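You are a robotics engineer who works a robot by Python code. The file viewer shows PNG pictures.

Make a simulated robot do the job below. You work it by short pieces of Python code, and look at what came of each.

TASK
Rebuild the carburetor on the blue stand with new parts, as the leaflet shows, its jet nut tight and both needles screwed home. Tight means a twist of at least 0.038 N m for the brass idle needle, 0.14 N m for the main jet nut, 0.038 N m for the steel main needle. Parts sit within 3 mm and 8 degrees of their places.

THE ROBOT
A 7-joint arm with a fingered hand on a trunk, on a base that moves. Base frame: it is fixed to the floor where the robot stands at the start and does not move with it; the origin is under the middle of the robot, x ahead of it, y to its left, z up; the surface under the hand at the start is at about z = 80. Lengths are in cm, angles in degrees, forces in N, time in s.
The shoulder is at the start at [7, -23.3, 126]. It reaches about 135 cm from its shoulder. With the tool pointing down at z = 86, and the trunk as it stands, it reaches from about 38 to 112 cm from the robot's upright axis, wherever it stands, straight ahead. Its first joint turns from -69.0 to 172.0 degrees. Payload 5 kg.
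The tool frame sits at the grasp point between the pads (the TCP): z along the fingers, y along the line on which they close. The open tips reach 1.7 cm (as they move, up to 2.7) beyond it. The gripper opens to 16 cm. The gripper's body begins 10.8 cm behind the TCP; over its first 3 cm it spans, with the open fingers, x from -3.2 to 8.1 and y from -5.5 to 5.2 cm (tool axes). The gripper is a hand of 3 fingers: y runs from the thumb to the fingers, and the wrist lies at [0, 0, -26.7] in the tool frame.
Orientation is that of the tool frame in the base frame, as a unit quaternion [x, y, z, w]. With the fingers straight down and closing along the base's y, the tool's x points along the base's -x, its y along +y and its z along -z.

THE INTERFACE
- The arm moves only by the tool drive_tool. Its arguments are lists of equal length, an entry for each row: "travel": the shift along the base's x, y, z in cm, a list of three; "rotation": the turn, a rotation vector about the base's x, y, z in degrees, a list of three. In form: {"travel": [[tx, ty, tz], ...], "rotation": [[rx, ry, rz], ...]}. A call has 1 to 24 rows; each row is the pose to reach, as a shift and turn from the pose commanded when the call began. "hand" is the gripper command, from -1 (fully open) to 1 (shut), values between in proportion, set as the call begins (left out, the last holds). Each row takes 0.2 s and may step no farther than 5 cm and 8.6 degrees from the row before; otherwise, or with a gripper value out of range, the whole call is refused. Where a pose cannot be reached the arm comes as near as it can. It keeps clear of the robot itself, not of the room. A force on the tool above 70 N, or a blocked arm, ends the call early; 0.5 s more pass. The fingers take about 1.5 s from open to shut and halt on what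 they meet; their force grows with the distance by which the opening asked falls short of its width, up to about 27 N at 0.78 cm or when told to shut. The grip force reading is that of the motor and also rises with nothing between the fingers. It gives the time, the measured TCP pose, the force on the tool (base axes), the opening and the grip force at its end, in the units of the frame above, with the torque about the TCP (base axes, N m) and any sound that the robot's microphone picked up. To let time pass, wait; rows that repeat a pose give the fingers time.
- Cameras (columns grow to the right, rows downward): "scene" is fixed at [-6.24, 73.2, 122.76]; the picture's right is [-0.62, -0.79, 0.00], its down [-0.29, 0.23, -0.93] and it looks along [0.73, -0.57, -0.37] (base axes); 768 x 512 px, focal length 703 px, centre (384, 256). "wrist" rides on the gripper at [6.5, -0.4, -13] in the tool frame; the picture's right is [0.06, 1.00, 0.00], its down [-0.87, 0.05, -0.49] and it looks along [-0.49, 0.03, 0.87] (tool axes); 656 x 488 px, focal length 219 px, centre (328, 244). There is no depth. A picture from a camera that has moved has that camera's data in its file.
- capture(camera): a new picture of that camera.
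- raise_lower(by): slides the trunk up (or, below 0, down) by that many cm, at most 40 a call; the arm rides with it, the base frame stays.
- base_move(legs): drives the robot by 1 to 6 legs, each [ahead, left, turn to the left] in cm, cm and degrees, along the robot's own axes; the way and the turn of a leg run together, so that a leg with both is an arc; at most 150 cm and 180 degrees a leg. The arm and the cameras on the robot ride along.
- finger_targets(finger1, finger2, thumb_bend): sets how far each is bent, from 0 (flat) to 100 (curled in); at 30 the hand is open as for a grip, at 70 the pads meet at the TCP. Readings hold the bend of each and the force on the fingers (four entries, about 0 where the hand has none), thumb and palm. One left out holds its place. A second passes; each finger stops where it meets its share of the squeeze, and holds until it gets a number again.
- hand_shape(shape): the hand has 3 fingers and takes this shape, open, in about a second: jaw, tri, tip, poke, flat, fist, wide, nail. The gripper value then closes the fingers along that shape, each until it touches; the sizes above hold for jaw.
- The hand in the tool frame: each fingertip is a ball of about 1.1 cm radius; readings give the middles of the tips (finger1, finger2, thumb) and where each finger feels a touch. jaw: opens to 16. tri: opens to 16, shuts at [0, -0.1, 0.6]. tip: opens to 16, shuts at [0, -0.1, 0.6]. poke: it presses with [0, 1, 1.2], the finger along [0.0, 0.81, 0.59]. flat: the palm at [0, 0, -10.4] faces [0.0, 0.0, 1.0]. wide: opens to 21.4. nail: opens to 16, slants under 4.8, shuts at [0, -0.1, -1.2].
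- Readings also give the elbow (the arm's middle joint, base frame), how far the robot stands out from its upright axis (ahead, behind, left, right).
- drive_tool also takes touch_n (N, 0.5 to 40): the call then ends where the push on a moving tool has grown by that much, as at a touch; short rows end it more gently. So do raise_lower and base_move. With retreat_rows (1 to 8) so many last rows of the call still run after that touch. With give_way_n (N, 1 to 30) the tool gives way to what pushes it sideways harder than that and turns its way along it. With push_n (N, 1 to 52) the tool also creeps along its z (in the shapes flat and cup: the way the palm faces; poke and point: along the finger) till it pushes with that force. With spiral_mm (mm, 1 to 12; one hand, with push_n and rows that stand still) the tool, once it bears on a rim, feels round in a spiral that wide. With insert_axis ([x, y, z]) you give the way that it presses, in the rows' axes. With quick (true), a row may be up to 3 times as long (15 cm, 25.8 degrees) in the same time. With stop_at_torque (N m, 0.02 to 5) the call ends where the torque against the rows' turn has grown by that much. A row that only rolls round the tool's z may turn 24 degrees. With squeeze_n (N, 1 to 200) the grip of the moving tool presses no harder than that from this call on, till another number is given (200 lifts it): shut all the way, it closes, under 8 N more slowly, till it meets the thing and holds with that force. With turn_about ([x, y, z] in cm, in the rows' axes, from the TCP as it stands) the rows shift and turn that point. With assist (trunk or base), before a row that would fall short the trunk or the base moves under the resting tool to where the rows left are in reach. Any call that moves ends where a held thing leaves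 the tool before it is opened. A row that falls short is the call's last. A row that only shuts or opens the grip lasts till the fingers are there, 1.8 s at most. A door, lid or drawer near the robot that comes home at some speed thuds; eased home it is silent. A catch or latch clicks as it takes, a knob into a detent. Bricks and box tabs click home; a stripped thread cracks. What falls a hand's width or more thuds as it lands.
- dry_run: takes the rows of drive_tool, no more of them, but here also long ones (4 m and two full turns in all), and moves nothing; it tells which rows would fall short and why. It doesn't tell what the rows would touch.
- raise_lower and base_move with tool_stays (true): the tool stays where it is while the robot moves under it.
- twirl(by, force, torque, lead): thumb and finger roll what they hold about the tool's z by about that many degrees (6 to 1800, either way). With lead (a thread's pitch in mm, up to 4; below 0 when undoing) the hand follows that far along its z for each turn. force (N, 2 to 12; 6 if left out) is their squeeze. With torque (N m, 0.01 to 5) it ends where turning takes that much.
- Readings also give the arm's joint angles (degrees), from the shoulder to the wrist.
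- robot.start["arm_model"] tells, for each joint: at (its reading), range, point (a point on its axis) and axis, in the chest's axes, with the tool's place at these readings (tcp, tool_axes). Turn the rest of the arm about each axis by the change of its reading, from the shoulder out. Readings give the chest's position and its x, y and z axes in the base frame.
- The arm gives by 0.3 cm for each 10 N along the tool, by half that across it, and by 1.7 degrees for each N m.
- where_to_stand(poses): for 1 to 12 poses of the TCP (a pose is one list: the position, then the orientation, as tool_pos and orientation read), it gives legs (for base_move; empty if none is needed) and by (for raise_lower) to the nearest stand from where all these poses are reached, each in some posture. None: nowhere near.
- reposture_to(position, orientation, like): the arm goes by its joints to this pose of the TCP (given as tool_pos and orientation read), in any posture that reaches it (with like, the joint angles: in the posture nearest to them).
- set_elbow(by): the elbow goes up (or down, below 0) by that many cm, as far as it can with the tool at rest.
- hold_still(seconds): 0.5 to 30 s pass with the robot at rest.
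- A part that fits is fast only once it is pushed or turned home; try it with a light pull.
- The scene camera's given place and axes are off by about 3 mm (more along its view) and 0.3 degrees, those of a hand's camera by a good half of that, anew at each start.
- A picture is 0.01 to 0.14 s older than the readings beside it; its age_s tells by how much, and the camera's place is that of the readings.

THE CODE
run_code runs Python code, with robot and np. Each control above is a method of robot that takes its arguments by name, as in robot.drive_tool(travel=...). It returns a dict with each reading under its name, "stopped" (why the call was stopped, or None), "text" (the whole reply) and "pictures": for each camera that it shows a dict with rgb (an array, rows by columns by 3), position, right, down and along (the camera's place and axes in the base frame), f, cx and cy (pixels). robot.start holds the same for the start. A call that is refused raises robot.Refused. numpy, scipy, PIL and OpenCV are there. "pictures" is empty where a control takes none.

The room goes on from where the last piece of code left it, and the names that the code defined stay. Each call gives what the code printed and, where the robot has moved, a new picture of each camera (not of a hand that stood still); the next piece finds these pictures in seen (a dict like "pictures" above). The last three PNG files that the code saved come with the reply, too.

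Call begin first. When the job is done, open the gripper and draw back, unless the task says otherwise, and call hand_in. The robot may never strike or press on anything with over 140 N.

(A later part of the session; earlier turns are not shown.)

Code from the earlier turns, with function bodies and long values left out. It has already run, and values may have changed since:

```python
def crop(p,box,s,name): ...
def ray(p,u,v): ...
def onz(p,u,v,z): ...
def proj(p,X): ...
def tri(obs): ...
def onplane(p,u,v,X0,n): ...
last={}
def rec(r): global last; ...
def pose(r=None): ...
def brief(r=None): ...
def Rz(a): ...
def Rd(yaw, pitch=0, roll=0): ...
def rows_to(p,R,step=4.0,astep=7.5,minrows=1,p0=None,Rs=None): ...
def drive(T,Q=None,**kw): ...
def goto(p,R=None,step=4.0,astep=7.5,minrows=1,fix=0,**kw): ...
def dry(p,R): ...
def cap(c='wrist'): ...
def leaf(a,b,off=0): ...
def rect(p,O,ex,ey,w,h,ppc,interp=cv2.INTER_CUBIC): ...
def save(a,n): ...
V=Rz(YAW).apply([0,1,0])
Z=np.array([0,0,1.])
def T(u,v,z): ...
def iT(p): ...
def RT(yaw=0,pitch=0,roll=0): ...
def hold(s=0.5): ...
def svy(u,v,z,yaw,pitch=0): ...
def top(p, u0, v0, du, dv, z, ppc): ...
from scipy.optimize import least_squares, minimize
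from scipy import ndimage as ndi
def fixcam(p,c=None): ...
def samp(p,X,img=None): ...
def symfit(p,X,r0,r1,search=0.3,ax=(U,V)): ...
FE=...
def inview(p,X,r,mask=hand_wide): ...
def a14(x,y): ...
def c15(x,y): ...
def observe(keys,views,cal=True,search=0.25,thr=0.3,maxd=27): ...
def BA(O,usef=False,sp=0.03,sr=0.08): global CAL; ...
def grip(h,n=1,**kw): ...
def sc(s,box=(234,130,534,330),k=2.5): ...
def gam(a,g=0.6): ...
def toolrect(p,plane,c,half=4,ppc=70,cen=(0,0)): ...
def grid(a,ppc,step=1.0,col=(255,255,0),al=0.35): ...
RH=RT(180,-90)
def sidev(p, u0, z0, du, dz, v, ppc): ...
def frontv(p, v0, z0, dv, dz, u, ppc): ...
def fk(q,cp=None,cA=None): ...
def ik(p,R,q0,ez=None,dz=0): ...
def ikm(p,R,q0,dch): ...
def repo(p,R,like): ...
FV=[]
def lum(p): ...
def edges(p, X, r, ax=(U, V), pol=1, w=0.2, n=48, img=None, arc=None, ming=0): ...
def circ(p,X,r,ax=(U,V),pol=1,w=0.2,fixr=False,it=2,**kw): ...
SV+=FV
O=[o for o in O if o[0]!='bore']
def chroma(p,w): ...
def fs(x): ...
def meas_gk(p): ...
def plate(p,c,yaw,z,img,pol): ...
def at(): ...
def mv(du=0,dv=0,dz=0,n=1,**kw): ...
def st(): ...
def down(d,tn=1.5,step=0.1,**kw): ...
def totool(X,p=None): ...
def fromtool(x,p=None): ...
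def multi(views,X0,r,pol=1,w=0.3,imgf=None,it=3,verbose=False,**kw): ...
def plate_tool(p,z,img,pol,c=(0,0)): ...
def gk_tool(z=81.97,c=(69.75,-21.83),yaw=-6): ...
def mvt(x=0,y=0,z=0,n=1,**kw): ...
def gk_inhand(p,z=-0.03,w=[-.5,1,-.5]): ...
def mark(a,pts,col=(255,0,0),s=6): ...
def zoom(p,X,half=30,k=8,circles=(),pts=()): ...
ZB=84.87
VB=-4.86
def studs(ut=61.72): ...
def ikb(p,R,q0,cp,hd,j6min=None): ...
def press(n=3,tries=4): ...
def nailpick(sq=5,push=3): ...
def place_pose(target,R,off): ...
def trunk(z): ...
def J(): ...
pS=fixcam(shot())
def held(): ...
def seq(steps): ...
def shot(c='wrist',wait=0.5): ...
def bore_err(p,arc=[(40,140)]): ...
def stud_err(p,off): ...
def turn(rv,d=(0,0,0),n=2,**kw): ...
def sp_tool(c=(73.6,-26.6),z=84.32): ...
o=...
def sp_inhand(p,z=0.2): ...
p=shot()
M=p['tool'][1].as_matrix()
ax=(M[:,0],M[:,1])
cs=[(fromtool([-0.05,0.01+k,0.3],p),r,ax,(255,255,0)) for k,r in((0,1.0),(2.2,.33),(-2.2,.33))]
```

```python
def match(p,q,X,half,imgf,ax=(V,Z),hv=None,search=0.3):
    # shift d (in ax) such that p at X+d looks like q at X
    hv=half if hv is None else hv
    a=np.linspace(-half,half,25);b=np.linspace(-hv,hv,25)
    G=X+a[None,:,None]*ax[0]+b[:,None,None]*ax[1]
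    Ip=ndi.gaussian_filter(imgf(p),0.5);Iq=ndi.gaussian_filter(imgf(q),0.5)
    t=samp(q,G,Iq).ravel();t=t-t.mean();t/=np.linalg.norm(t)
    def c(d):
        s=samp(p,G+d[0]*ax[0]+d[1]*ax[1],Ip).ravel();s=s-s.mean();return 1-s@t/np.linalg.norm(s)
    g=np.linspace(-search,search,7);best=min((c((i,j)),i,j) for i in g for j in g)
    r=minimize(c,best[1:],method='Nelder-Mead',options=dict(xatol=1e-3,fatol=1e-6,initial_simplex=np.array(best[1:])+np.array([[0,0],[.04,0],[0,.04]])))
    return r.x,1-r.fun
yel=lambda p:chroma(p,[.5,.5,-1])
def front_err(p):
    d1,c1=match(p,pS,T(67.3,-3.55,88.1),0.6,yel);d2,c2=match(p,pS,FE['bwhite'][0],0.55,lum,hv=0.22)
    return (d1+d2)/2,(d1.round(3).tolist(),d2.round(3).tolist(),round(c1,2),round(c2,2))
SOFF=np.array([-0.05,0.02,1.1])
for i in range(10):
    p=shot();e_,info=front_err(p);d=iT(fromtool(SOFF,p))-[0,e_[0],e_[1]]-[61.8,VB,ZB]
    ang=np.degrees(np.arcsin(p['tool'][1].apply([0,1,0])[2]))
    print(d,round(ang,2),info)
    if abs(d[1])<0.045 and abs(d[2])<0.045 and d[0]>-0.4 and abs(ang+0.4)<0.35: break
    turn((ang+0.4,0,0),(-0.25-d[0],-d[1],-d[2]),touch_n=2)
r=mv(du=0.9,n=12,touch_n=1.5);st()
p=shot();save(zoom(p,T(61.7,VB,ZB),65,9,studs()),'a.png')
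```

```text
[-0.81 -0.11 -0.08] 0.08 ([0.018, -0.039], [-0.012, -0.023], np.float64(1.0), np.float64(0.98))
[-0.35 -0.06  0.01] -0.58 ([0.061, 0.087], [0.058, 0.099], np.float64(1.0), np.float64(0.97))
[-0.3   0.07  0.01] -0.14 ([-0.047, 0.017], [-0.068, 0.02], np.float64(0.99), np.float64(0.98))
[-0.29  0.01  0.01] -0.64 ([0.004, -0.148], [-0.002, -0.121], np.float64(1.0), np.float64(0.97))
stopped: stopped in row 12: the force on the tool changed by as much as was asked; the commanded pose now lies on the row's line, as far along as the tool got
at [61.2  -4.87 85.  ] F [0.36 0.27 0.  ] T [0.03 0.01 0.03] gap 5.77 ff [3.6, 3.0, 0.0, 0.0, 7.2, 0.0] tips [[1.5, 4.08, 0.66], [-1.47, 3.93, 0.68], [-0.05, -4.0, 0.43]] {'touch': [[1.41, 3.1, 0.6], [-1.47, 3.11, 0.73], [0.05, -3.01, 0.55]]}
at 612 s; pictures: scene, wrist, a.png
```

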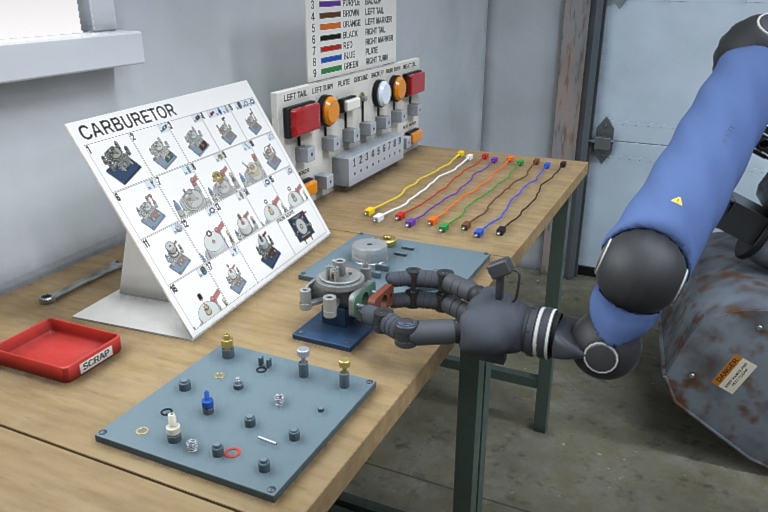

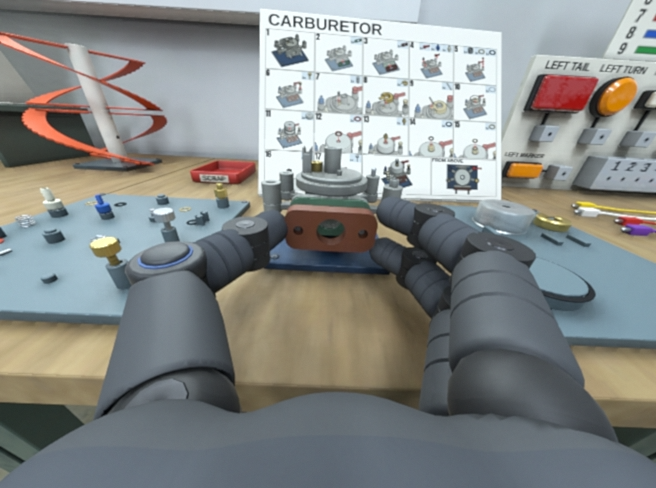

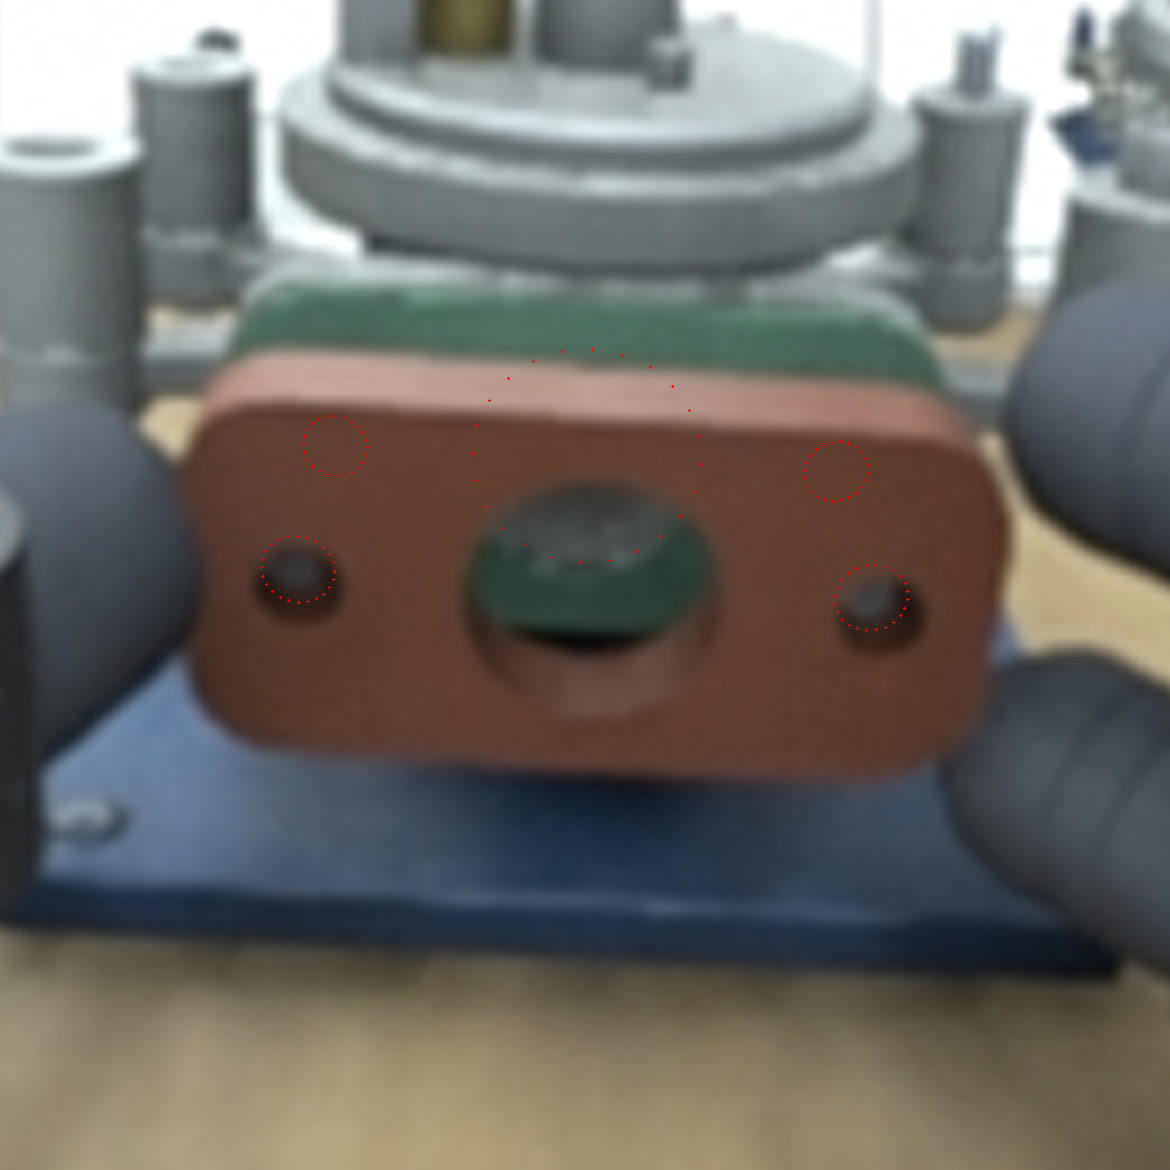

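```python
for i in range(3):
    rem=63.15-at()[0]
    r=mv(du=rem,dz=-0.03,n=max(4,int(rem/0.09)),touch_n=3.5);hold();st()
    if at()[0]>62.8: break
p=shot();save(zoom(p,T(63,VB,ZB),70,8,studs()),'a.png')
```

```text
stopped: stopped in row 20: the force on the tool changed by as much as was asked; the commanded pose now lies on the row's line, as far along as the tool got
at [62.76 -4.84 84.92] F [ 0.36 -0.63  0.99] T [0.   0.01 0.01] gap 5.78 ff [3.7, 3.6, 0.0, 0.1, 7.2, 0.1] tips [[1.5, 4.08, 0.66], [-1.47, 3.93, 0.68], [-0.05, -4.0, 0.43]] {'touch': [[1.47, 3.04, 0.55], [-1.57, 3.19, 0.65], [0.02, -3.09, 0.58]]}
stopped: stopped in row 4: the force on the tool changed by as much as was asked; the commanded pose now lies on the row's line, as far along as the tool got
at [62.95 -4.95 84.92] F [-1.51  0.47  0.85] T [-0.02 -0.02 -0.02] gap 5.79 ff [3.5, 3.8, 0.0, 0.0, 7.4, 0.0] tips [[1.53, 3.9, 0.66], [-1.47, 3.93, 0.68], [-0.01, -4.08, 0.41]] {'touch': [[1.49, 3.15, 0.52], [-1.48, 3.11, 0.71], [-0.01, -3.12, 0.48]]}
at 619 s; pictures: scene, wrist, a.png
```

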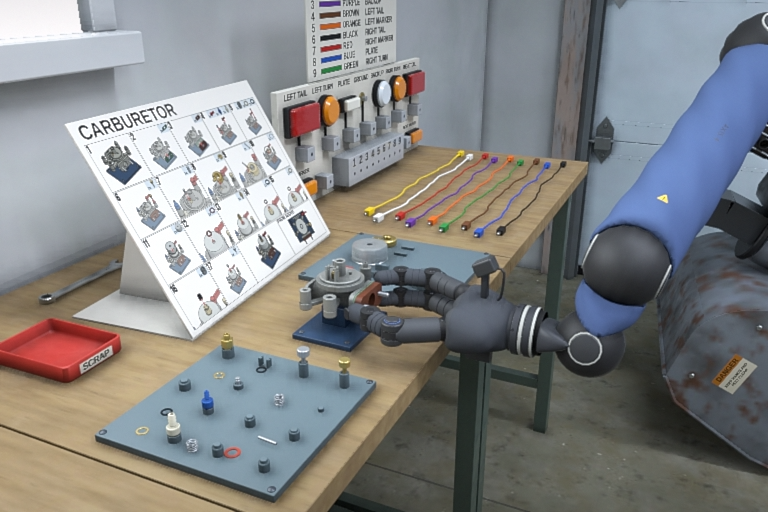

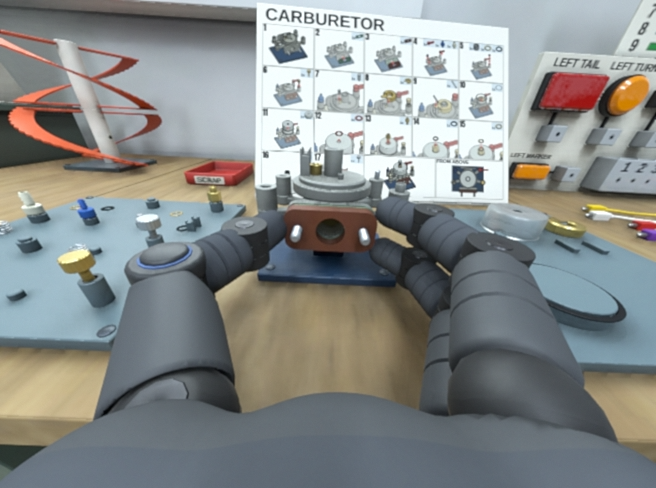

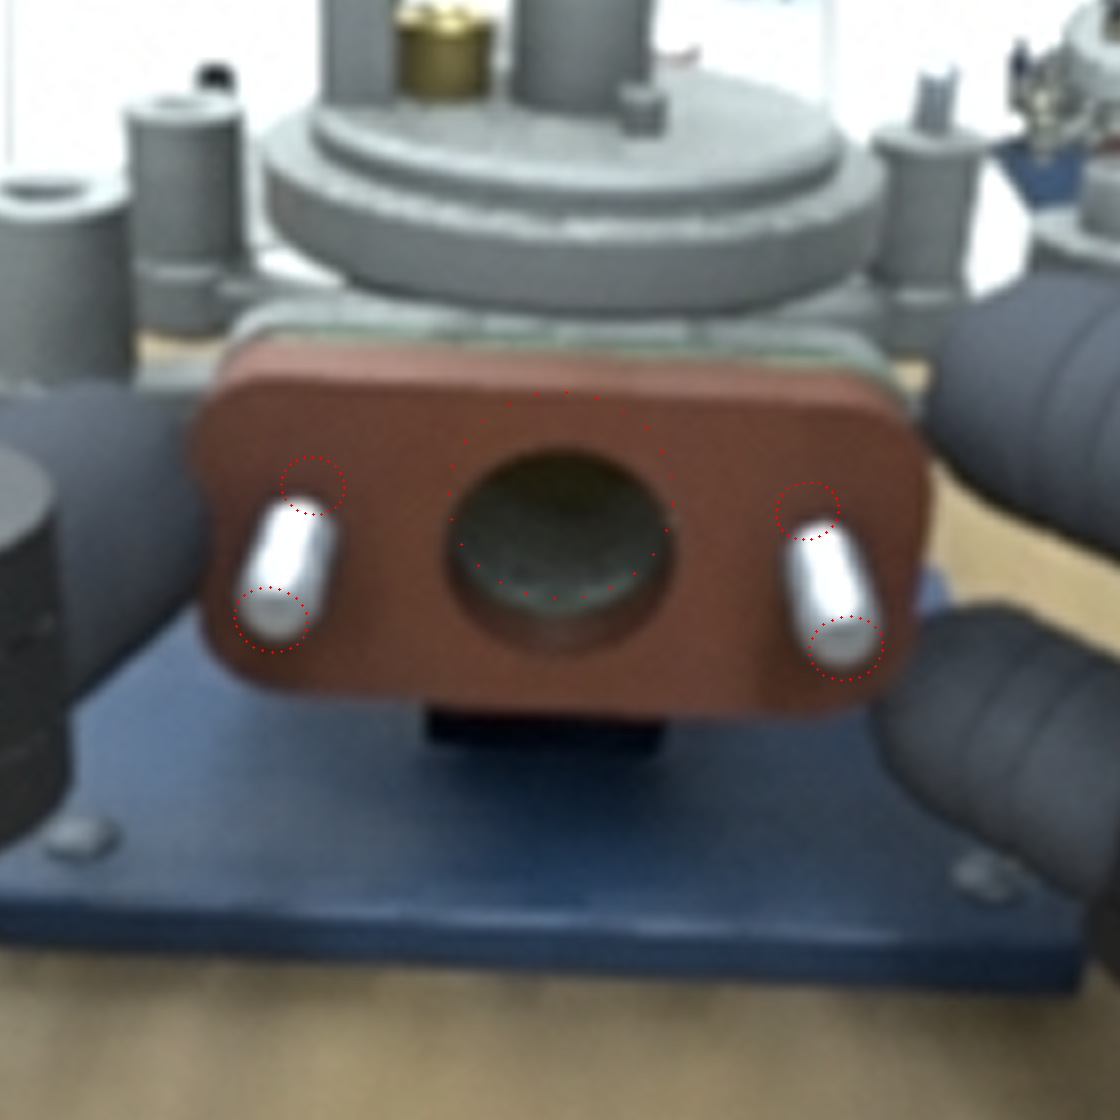

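```python
grip(0.1,n=2);mv(du=-4.5,n=5)
goto(T(58.5,-4.86,88),RH);goto(T(59,-4.86,91),RT(180,-60));trunk(95)
rec(robot.hand_shape(shape='wide'))
LV=[]
for (u,v,z,pt) in ((66,-4.8,89,-60),(64,10,91,-60),(69,14,89,-60),(69,22,89,-60),(76,14,89,-60)):
    t=dry(T(u,v,z),RT(180,pt))
    if not t.startswith('every'): print(t);continue
    if v>0: goto(T(at()[0],at()[1],max(91,at()[2])),RT(180,pt))
    goto(T(u,v,91),RT(180,pt),touch_n=5);goto(T(u,v,z),RT(180,pt),touch_n=5);LV.append(shot());J()
crop(LV[2],(168,130,488,330),4.4,'a.png');crop(LV[3],(168,130,488,330),4.4,'b.png')
```

```text
J [132.2, 36.1, -124.8, 121.3, -55.4, -34.8, -101.7] chest z 94.88 elbow [ 21.07 -41.95 124.81] at [65.94 -4.88 88.97] None
J [133.0, 18.6, -120.2, 117.9, -65.1, -30.8, -83.4] chest z 94.95 elbow [ 25.9  -26.5  130.83] at [63.95 10.2  90.89] None
J [128.8, 14.7, -120.5, 110.0, -62.1, -31.6, -87.0] chest z 94.97 elbow [ 28.83 -22.19 128.18] at [69.07 14.02 89.13] None
J [127.8, 6.6, -118.4, 104.4, -64.9, -28.8, -83.2] chest z 94.95 elbow [ 30.17 -14.74 128.34] at [68.97 22.15 88.93] None
J [126.2, 14.3, -121.7, 100.9, -56.3, -29.9, -96.1] chest z 94.95 elbow [ 30.52 -22.18 125.85] at [76.18 13.99 89.  ] None
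at 661 s; pictures: scene, wrist, a.png, b.png
```

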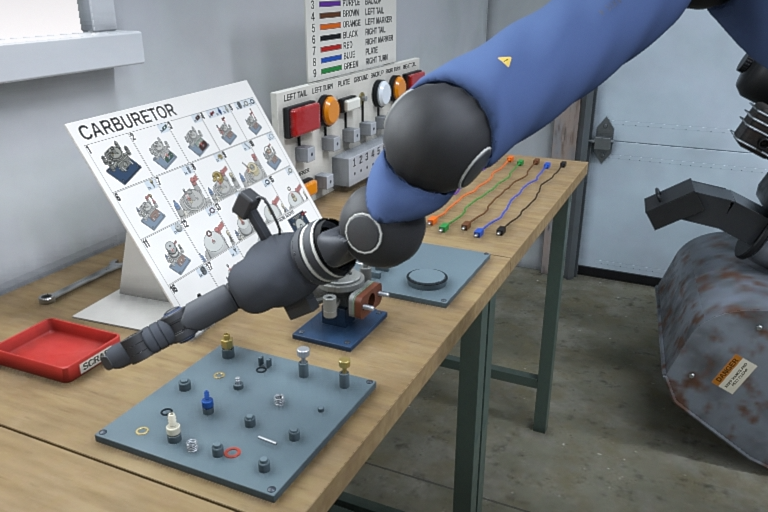

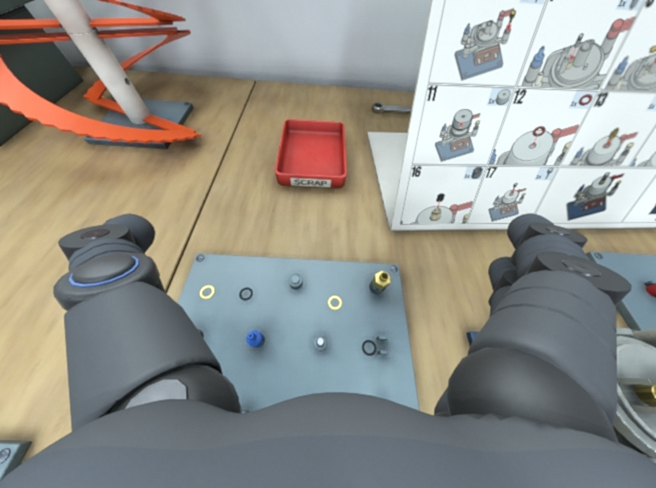

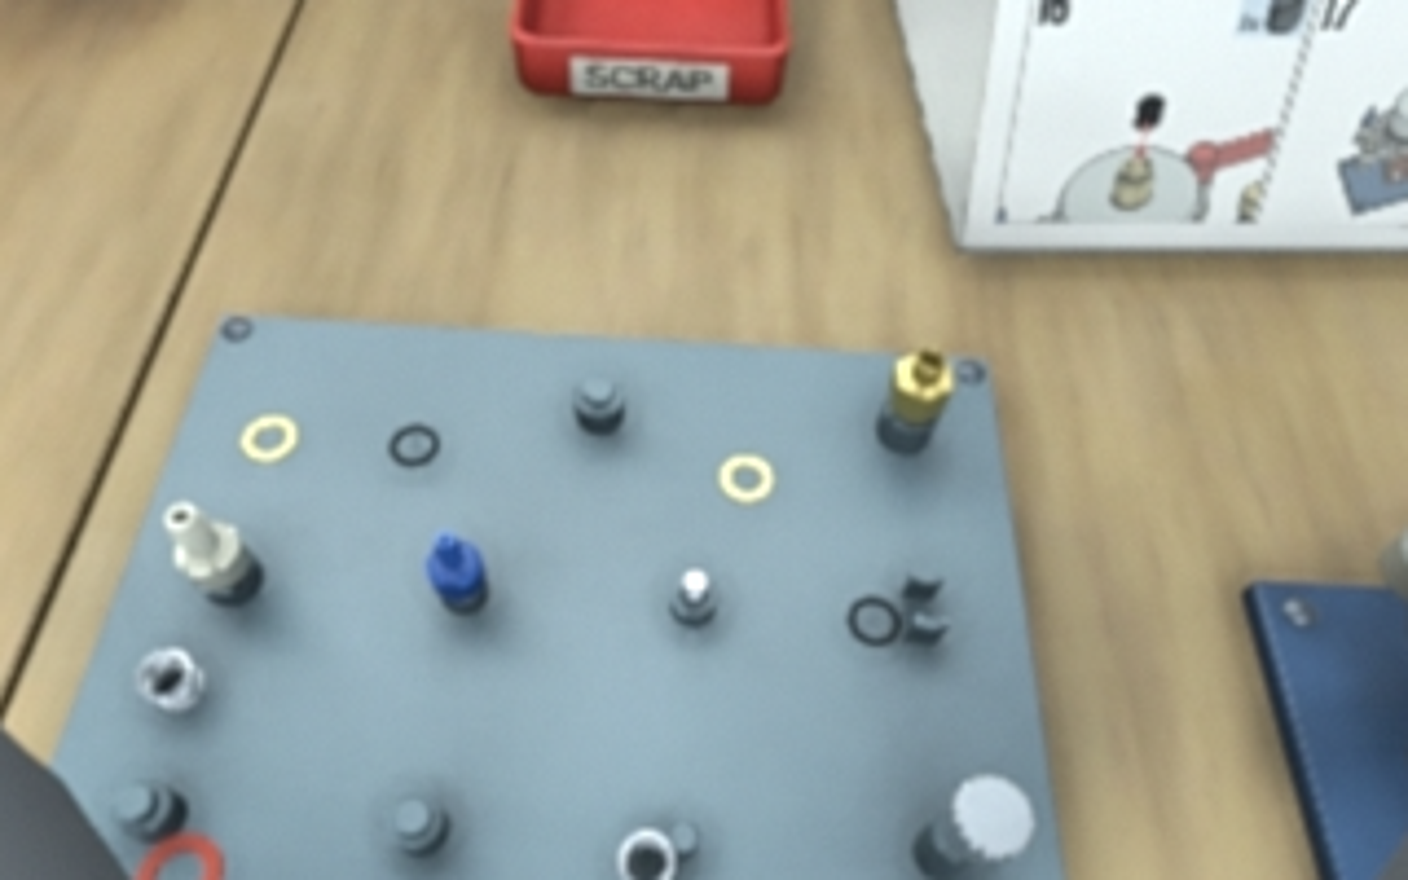

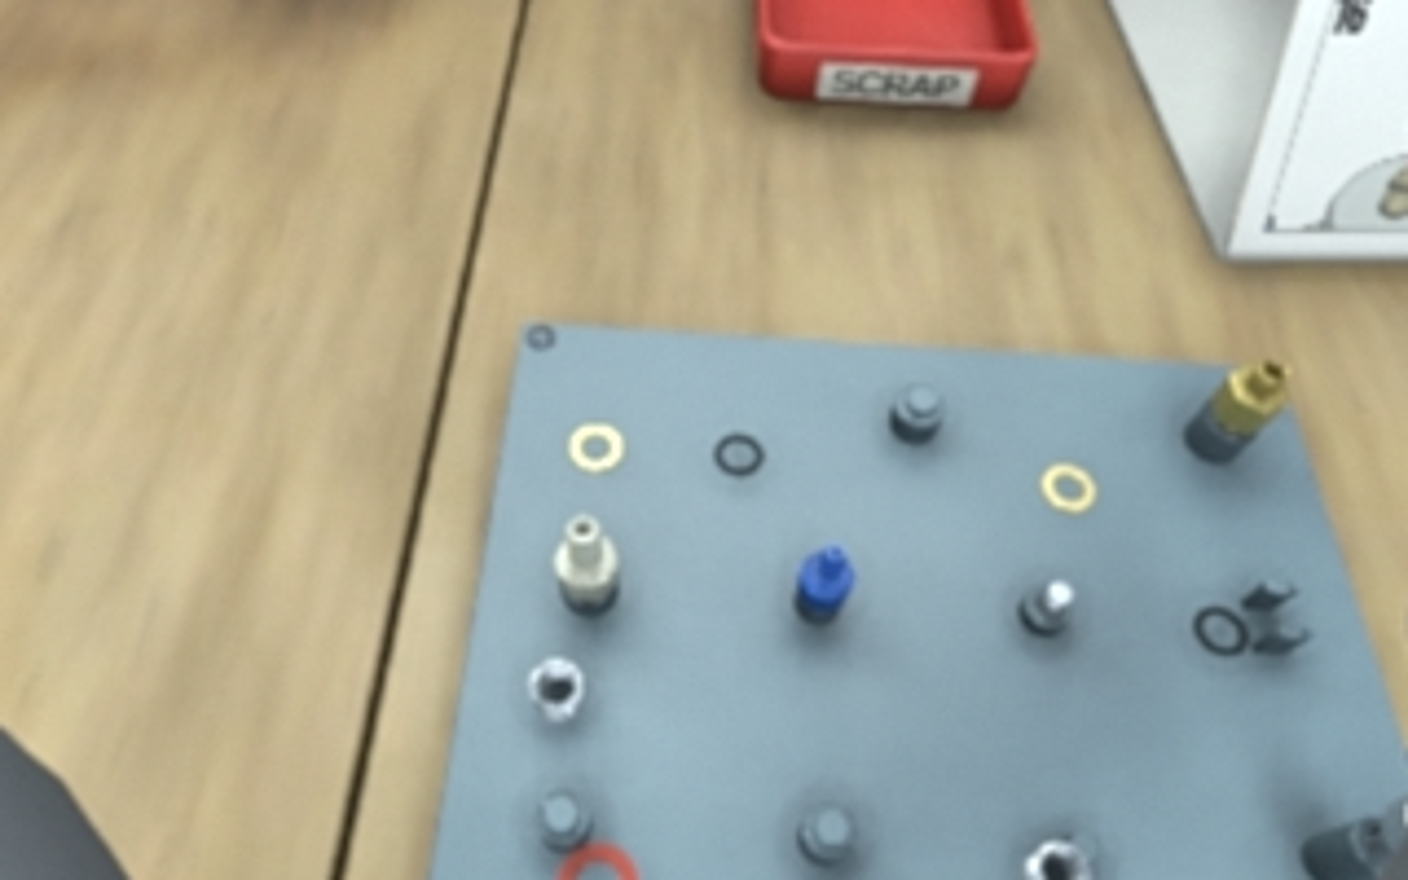

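```python
goto(T(68,10,97),RT(180,-30));trunk(112);goto(T(64,5,100),RT(150));trunk(124)
rec(robot.base_move(legs=[[14,0,0]],tool_stays=True));J();print(last['robot x, y, heading'])
goto(T(66,-12,104),RT(90));J()
def scene_avg(n=4):
    ps=[cap('scene') for i in range(n)];q=dict(ps[0]);q['rgb']=np.mean([x['rgb'] for x in ps],0).astype(np.uint8);return fixcam(q)
SA=scene_avg()
def side(p,u,v,z0=80.3,z1=85.3,w=3,ppc=110,step=0.5):
    X=T(u,v,0);d=X-p['position'];d[2]=0;d/=np.linalg.norm(d);rt=np.cross(d,Z)
    return grid(rect(p,X-rt*w/2+Z*z1,rt,-Z,w,z1-z0,ppc),ppc,step)
PARTS={'white':(70.3,24.55),'blue':(70.3,19.35),'fneedle':(70.3,14.15),'nut':(75.5,8.95),'steel':(65.1,8.95),'brass':(59.9,8.95),'spr1':(67.9,25.2),'spr2':(64.6,14.8)}
A=[side(SA,*c) for c in PARTS.values()]
save(np.vstack([np.hstack(A[:4]),np.hstack(A[4:])]),'a.png')
save(grid(top(fixcam(SV[1]),67.5,17,23,23,80.85,50),50),'b.png')
```

```text
J [121.5, 24.1, -118.5, 108.7, -67.2, 22.2, -68.2] chest z 123.83 elbow [ 44.43 -31.54 149.86] at [ 64.03   4.98 100.16] None
[-12.71, 7.13, 26.8]
J [126.1, 38.1, -122.5, 108.1, -72.9, 23.5, -24.3] chest z 123.83 elbow [ 37.38 -43.4  149.71] at [ 65.88 -12.16 104.07] None
at 676 s; pictures: scene, wrist, a.png, b.png
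```

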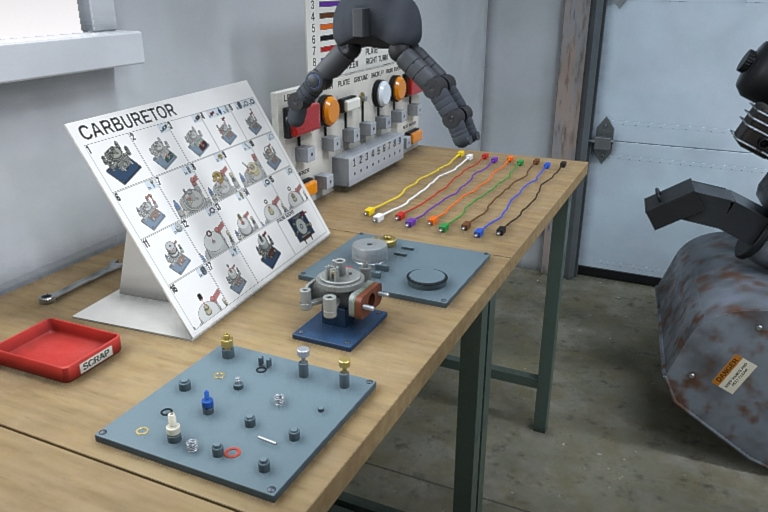

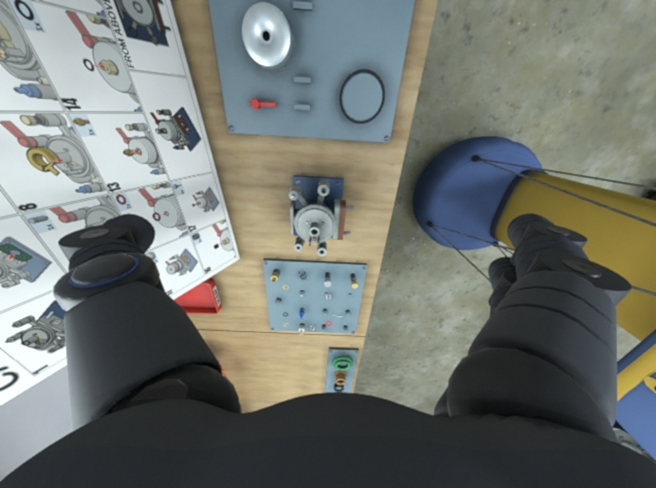

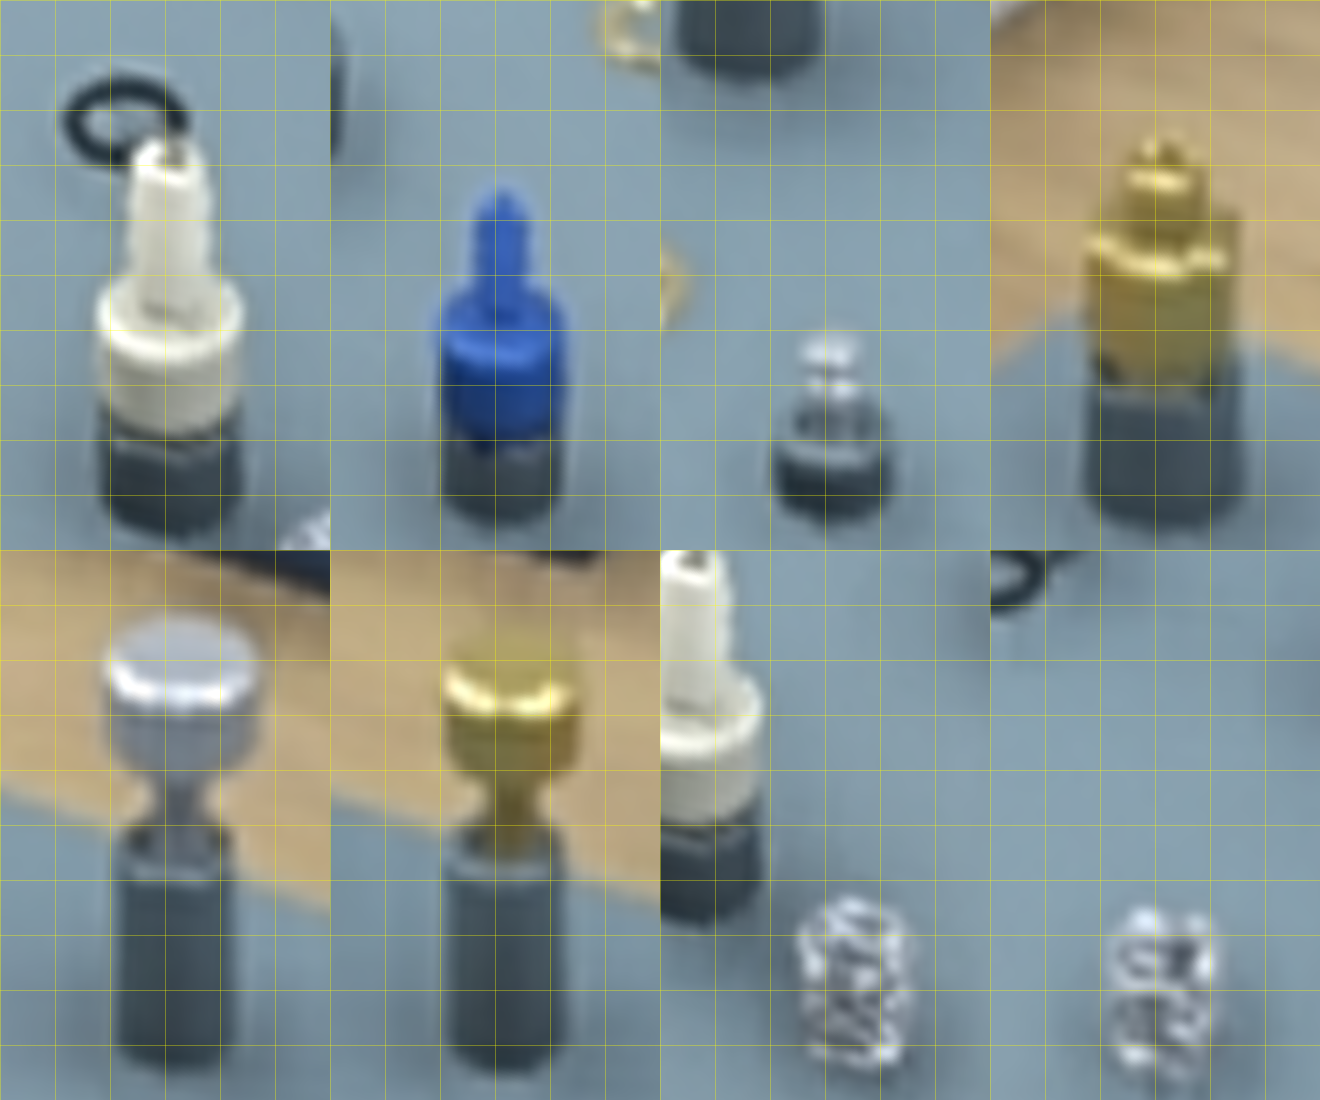

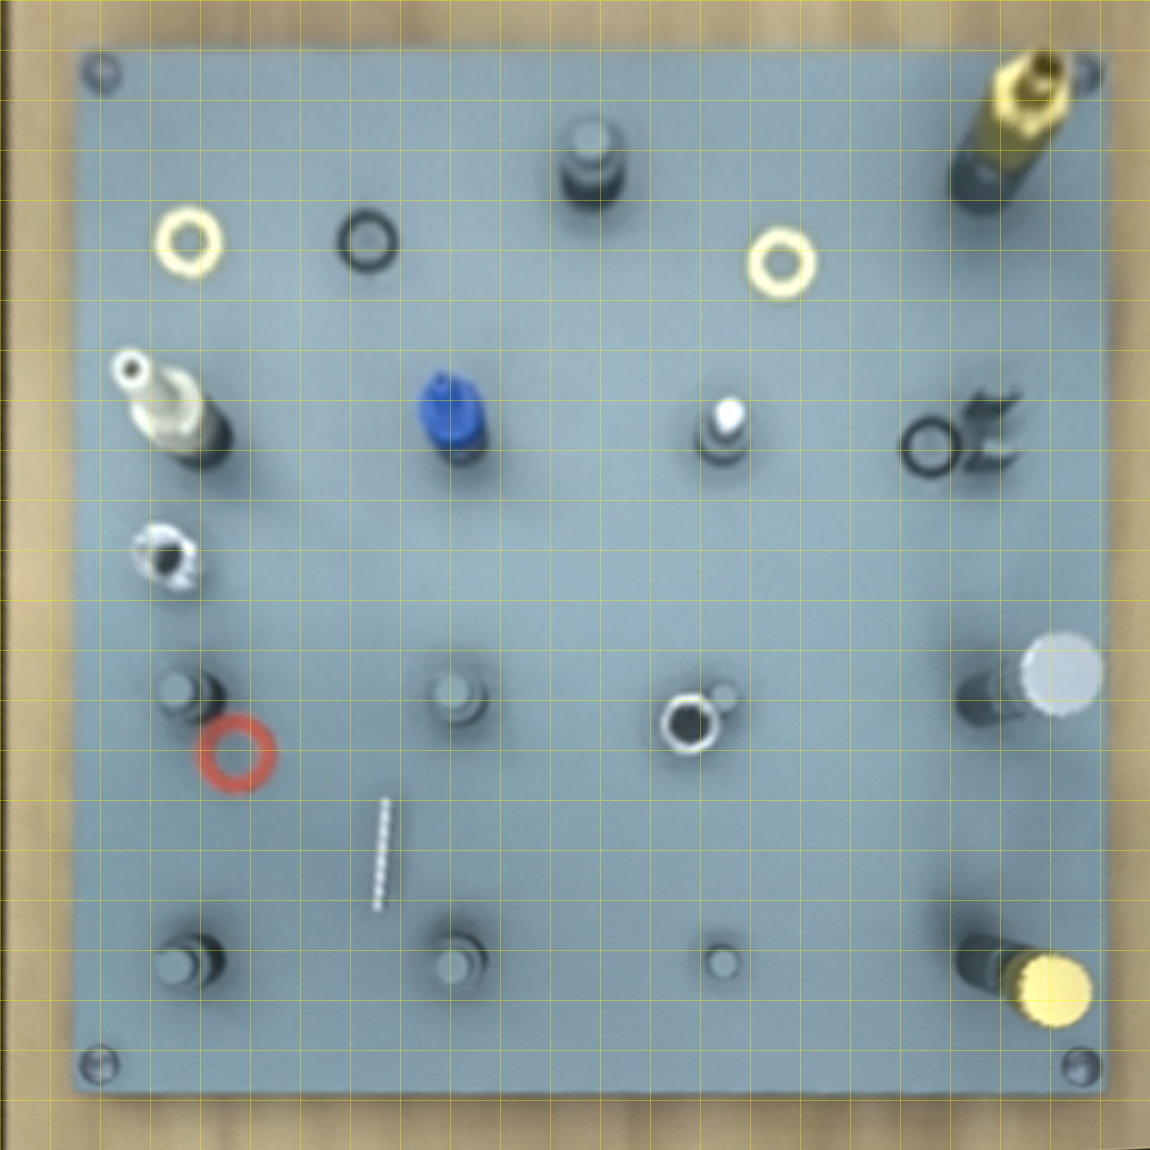

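```python
CV=[]
for (u,v,z,y) in ((68.5,-4.8,92,90),(68.5,-3,91,45),(73,-8,87.5,0),(68,-8,87.5,0),(73.5,-1,88,0)):
    goto(T(at()[0],at()[1],93),None);goto(T(u,v,93),RT(y));goto(T(u,v,z),RT(y),touch_n=4);CV.append(shot())
goto(T(73,-4,95),RT(0));goto(T(77,-20,92),RT(0))
for (u,v,z,y) in ((77,-20,86.5,0),(80,-20,86.5,0)):
    goto(T(u,v,z),RT(y),touch_n=4);CV.append(shot())
goto(T(74,-20,92),RT(0))
A=[grid(top(q,68.6,-9.2,7,4,87.3,100),100) for q in (CV[0],CV[2],CV[3])]
save(np.hstack(A),'a.png')
A=[grid(top(q,75,-20,6,3,82.1,130),130) for q in (CV[5],CV[6],fixcam(SV[24]))]
save(np.hstack(A),'b.png')
save(np.hstack([grid(frontv(fixcam(FV[3]),-8.9,87.2,3,3,70.7,160),160,.5),grid(frontv(fixcam(FV[3]),-10,87.2,3,3,66.5,160),160,.5),grid(frontv(fixcam(FV[3]),-3.3,88.8,3,3,67.0,160),160,.5)]),'c.png')
```

```text
at 709 s; pictures: scene, wrist, a.png, b.png, c.png
```

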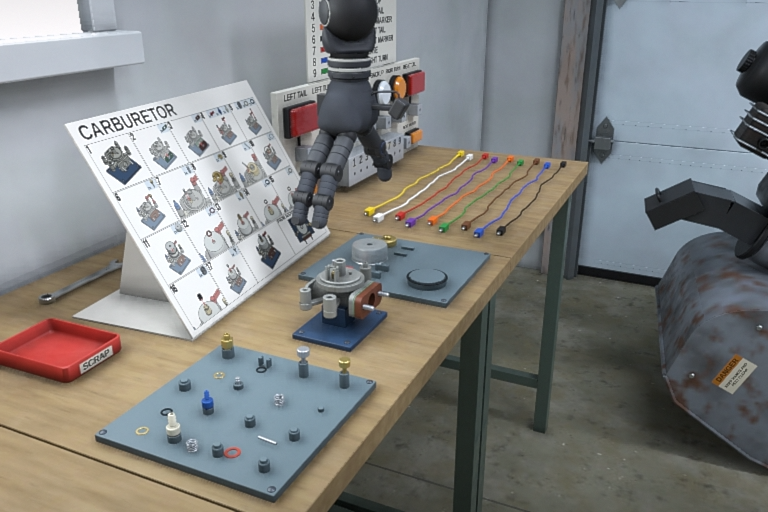

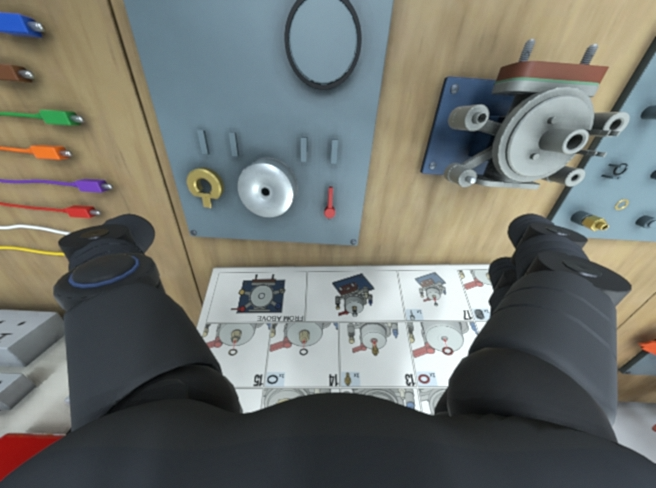

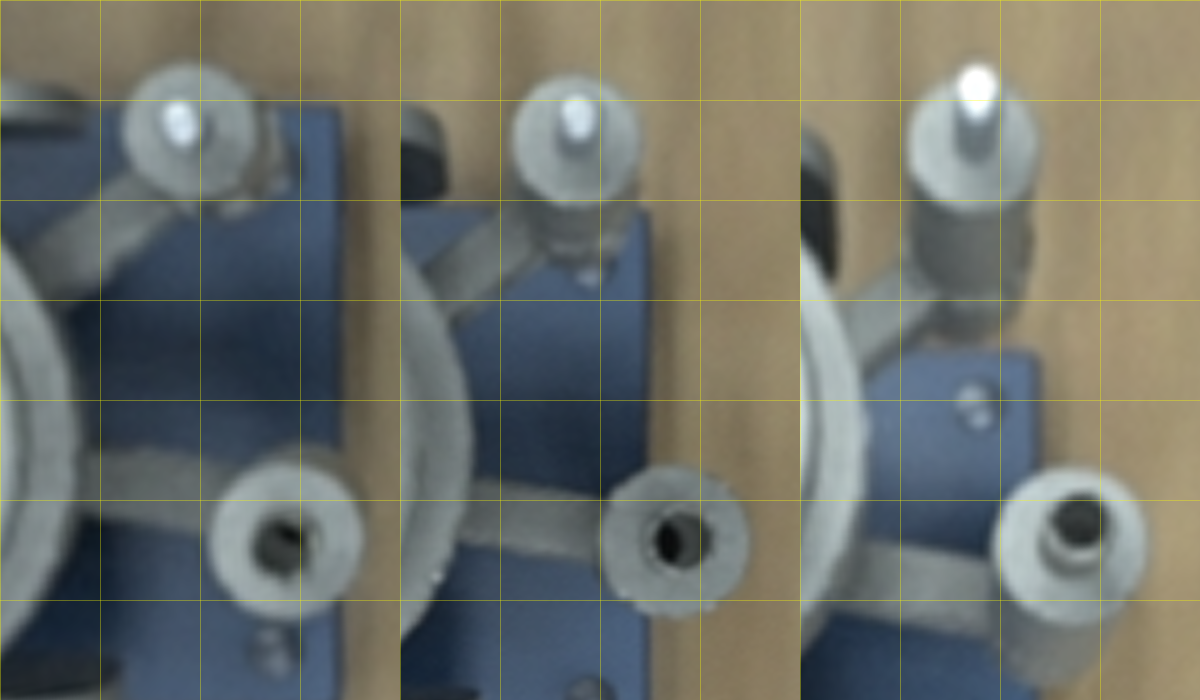

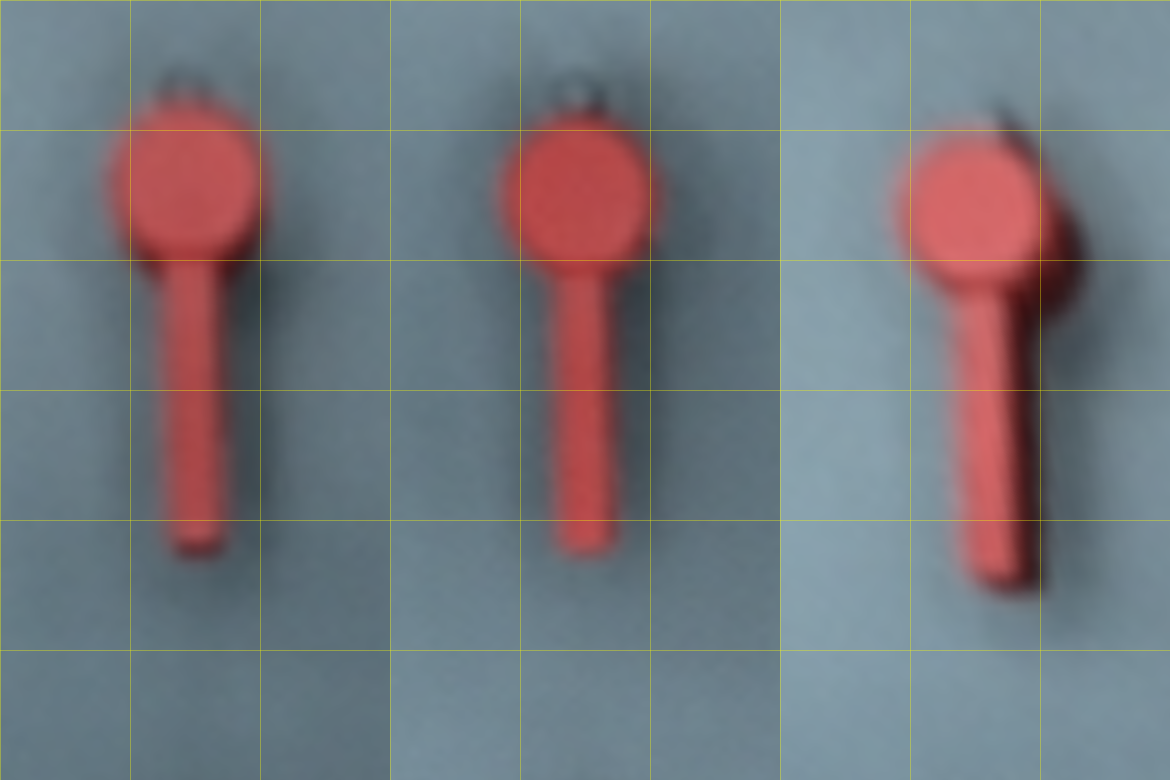

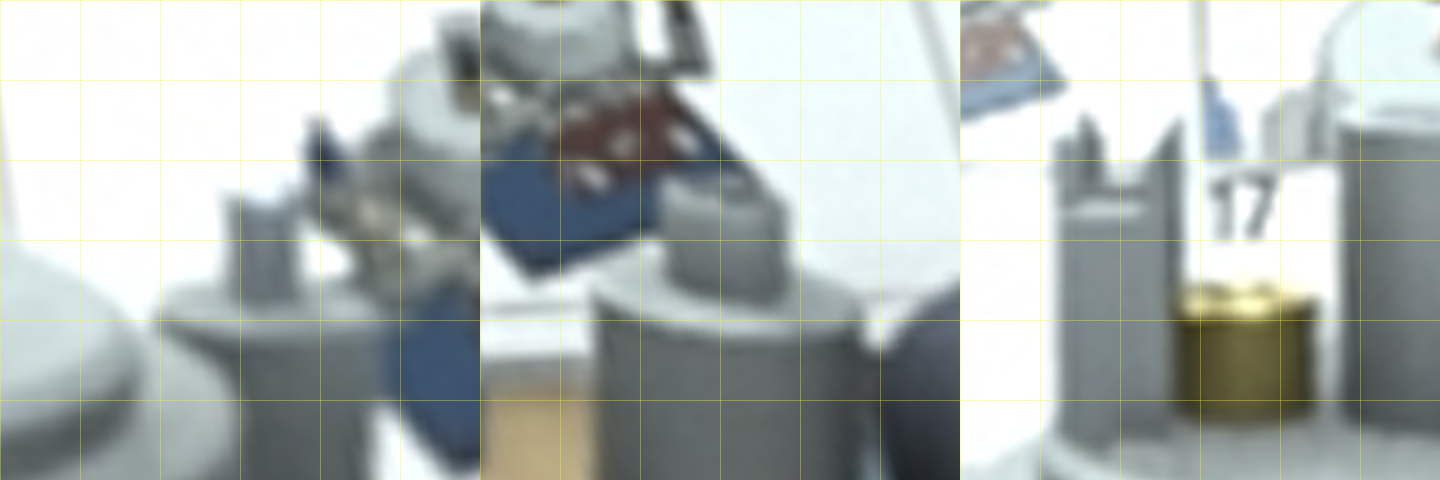

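```python
goto(T(72,-26.4,92),RT(90));rec(robot.hand_shape(shape='tip'));grip(0.15)
goto(T(73.94,-26.47,86),RT(90));goto(T(73.94,-26.47,83.2),RT(90),step=0.7,touch_n=3);st()
grip(1.0,n=3,squeeze_n=5);hold(1);st()
ok=seq([lambda:mv(dz=2.0,n=4),lambda:goto(T(62.5,-32,85.2),RT(90),step=1)])
r=down(2.3,tn=1.5);print(r['stopped']);st()
grip(0.15,n=2);mv(dz=6,n=4)
```

```text
at [ 73.92 -26.38  83.13] F [0.09 0.18 0.4 ] T [ 0.01 -0.04 -0.02] gap 6.83 ff [0.0, 0.0, 0.1, 0.1, 0.0, 0.0] tips [[1.51, 4.37, 0.64], [-1.52, 4.44, 0.66], [0.06, -4.67, 0.55]] 
at [ 73.89 -26.42  83.14] F [-0.08 -0.09  0.25] T [ 0.01  0.02 -0.01] gap 4.99 ff [2.4, 2.0, 0.0, 0.0, 4.5, 0.0] tips [[1.46, 3.64, 0.63], [-1.48, 3.7, 0.65], [0.01, -3.62, 0.54]] {'touch': [[1.19, 2.75, 0.57], [-1.09, 2.8, 0.59], [0.02, -2.55, 0.45]]}
held [2.2, 2.1, 0.0, 0.1, 4.4, 0.1] 4.99 None
held [2.3, 1.9, 0.0, 0.0, 4.3, 0.0] 5.01 None
stopped in row 23: the force on the tool changed by as much as was asked; the commanded pose now lies on the row's line, as far along as the tool got
at [ 62.58 -32.07  83.09] F [ 0.18 -0.09  0.4 ] T [-0.01  0.02 -0.01] gap 5.01 ff [3.1, 2.0, 0.0, 0.1, 5.0, 0.1] tips [[1.46, 3.64, 0.63], [-1.48, 3.7, 0.65], [0.01, -3.62, 0.54]] {'touch': [[1.19, 2.8, 0.6], [-1.1, 2.8, 0.59], [0.05, -2.74, 0.5]]}
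at 733 s; pictures: scene, wrist
```

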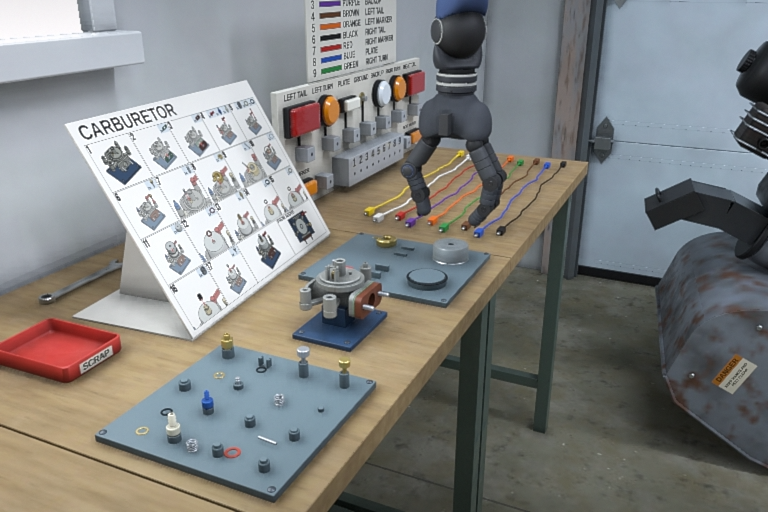

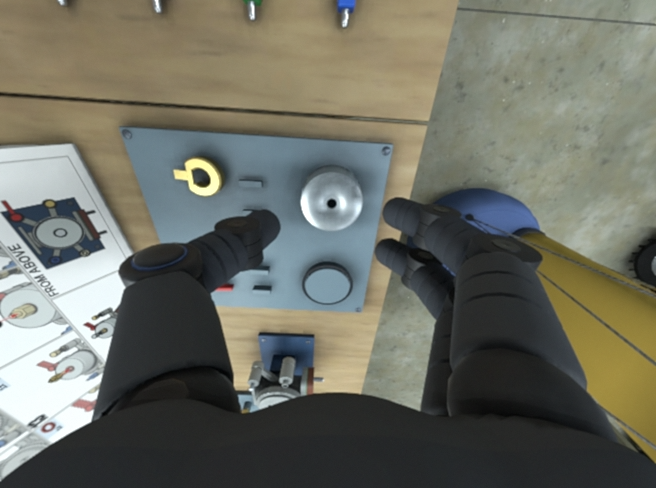

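```python
nC=len(SV);SV+=[q['raw'] for q in CV]
LM={'lboss':(T(70.72,-9.02,86.75),.63,-1),'iboss':(T(66.58,-9.97,86.75),.77,-1),'ihole':(T(66.58,-9.97,87.3),.28,1),
    'wboss':(FE['bwhite'][0],.77,-1),'bboss':(FE['bblue'][0],.63,-1)}
O=[o for o in O if o[1]<nC and o[0] not in LM]
O+=observe(['tube','seat','bblue','bwhite'],range(nC,nC+5))
for k,(X,r,pol) in LM.items():
    FE[k]=(X,0,r);rs=[]
    for i in [10,11,12,13,14,16,17,18,19,20]+list(range(nC,nC+5)):
        p=fixcam(SV[i])
        if not inview(p,X,r+.2): continue
        Xi,rr,res,n=circ(p,X,r,pol=pol,w=0.22,it=3)
        if res<0.012 and abs(rr-r)<0.06: O.append((k,i,proj(p,Xi),0));rs.append(rr)
    print(k,len(rs),np.median(rs).round(3))
s=BA(O,sp=0.06,sr=0.04)
red=lambda p:chroma(p,[1,-.5,-.5])
lv=[CV[5],CV[6]]+[SV[i] for i in (21,22,23,24,25)]
XL,_=multi(lv,T(76.5,-19.97,82.1),0.6,pol=-1,w=0.25,imgf=red,arc=[(-110,110)],fixr=False)
```

```text
lboss 10 0.667
iboss 10 0.792
ihole 12 0.279
wboss 8 0.773
bboss 12 0.671
CAL [-0.106, 0.023, 0.081, 0.158, -0.229, -0.109, 0.0] sd [0.027, 0.037, 0.062, 0.069, 0.071, 0.081, 0.1] rms px 0.10497441458529959 D rms [0.055, 0.06, 0.049, 0.007, 0.009, 0.014]
bblue [70.22, -0.437, 86.749] [0.02, 0.019, 0.059] 18
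bboss [70.225, -0.455, 86.737] [0.02, 0.021, 0.064] 12
big [62.095, -21.359, 81.901] [0.057, 0.055, 0.287] 3
bore [64.247, -4.85, 84.869] [0.038, 0.024, 0.05] 7
bwhite [66.424, 0.159, 86.738] [0.02, 0.018, 0.057] 22
gk [62.321, -31.746, 81.157] [0.04, 0.063, 0.27] 3
iboss [66.636, -10.002, 86.856] [0.026, 0.025, 0.067] 10
ihole [66.64, -10.023, 87.516] [0.026, 0.025, 0.065] 12
lboss [70.832, -8.994, 86.708] [0.026, 0.023, 0.065] 10
o1 [74.073, 21.157, 81.053] [0.046, 0.051, 0.127] 8
o2 [70.027, 9.983, 81.004] [0.04, 0.031, 0.117] 8
seat [67.629, -3.537, 88.36] [0.021, 0.019, 0.06] 13
tube [67.625, -4.825, 89.51] [0.021, 0.019, 0.06] 16
w1 [74.084, 24.709, 81.025] [0.047, 0.068, 0.135] 7
w2 [73.69, 12.947, 81.027] [0.051, 0.027, 0.122] 8
wboss [66.428, 0.138, 86.763] [0.021, 0.02, 0.066] 8
wr [63.922, 23.747, 81.004] [0.048, 0.045, 0.125] 7
[ 76.52 -19.88  81.78] r 0.61 n 7 res px 2.1
at 733 s; pictures: none, as the robot has not moved
```

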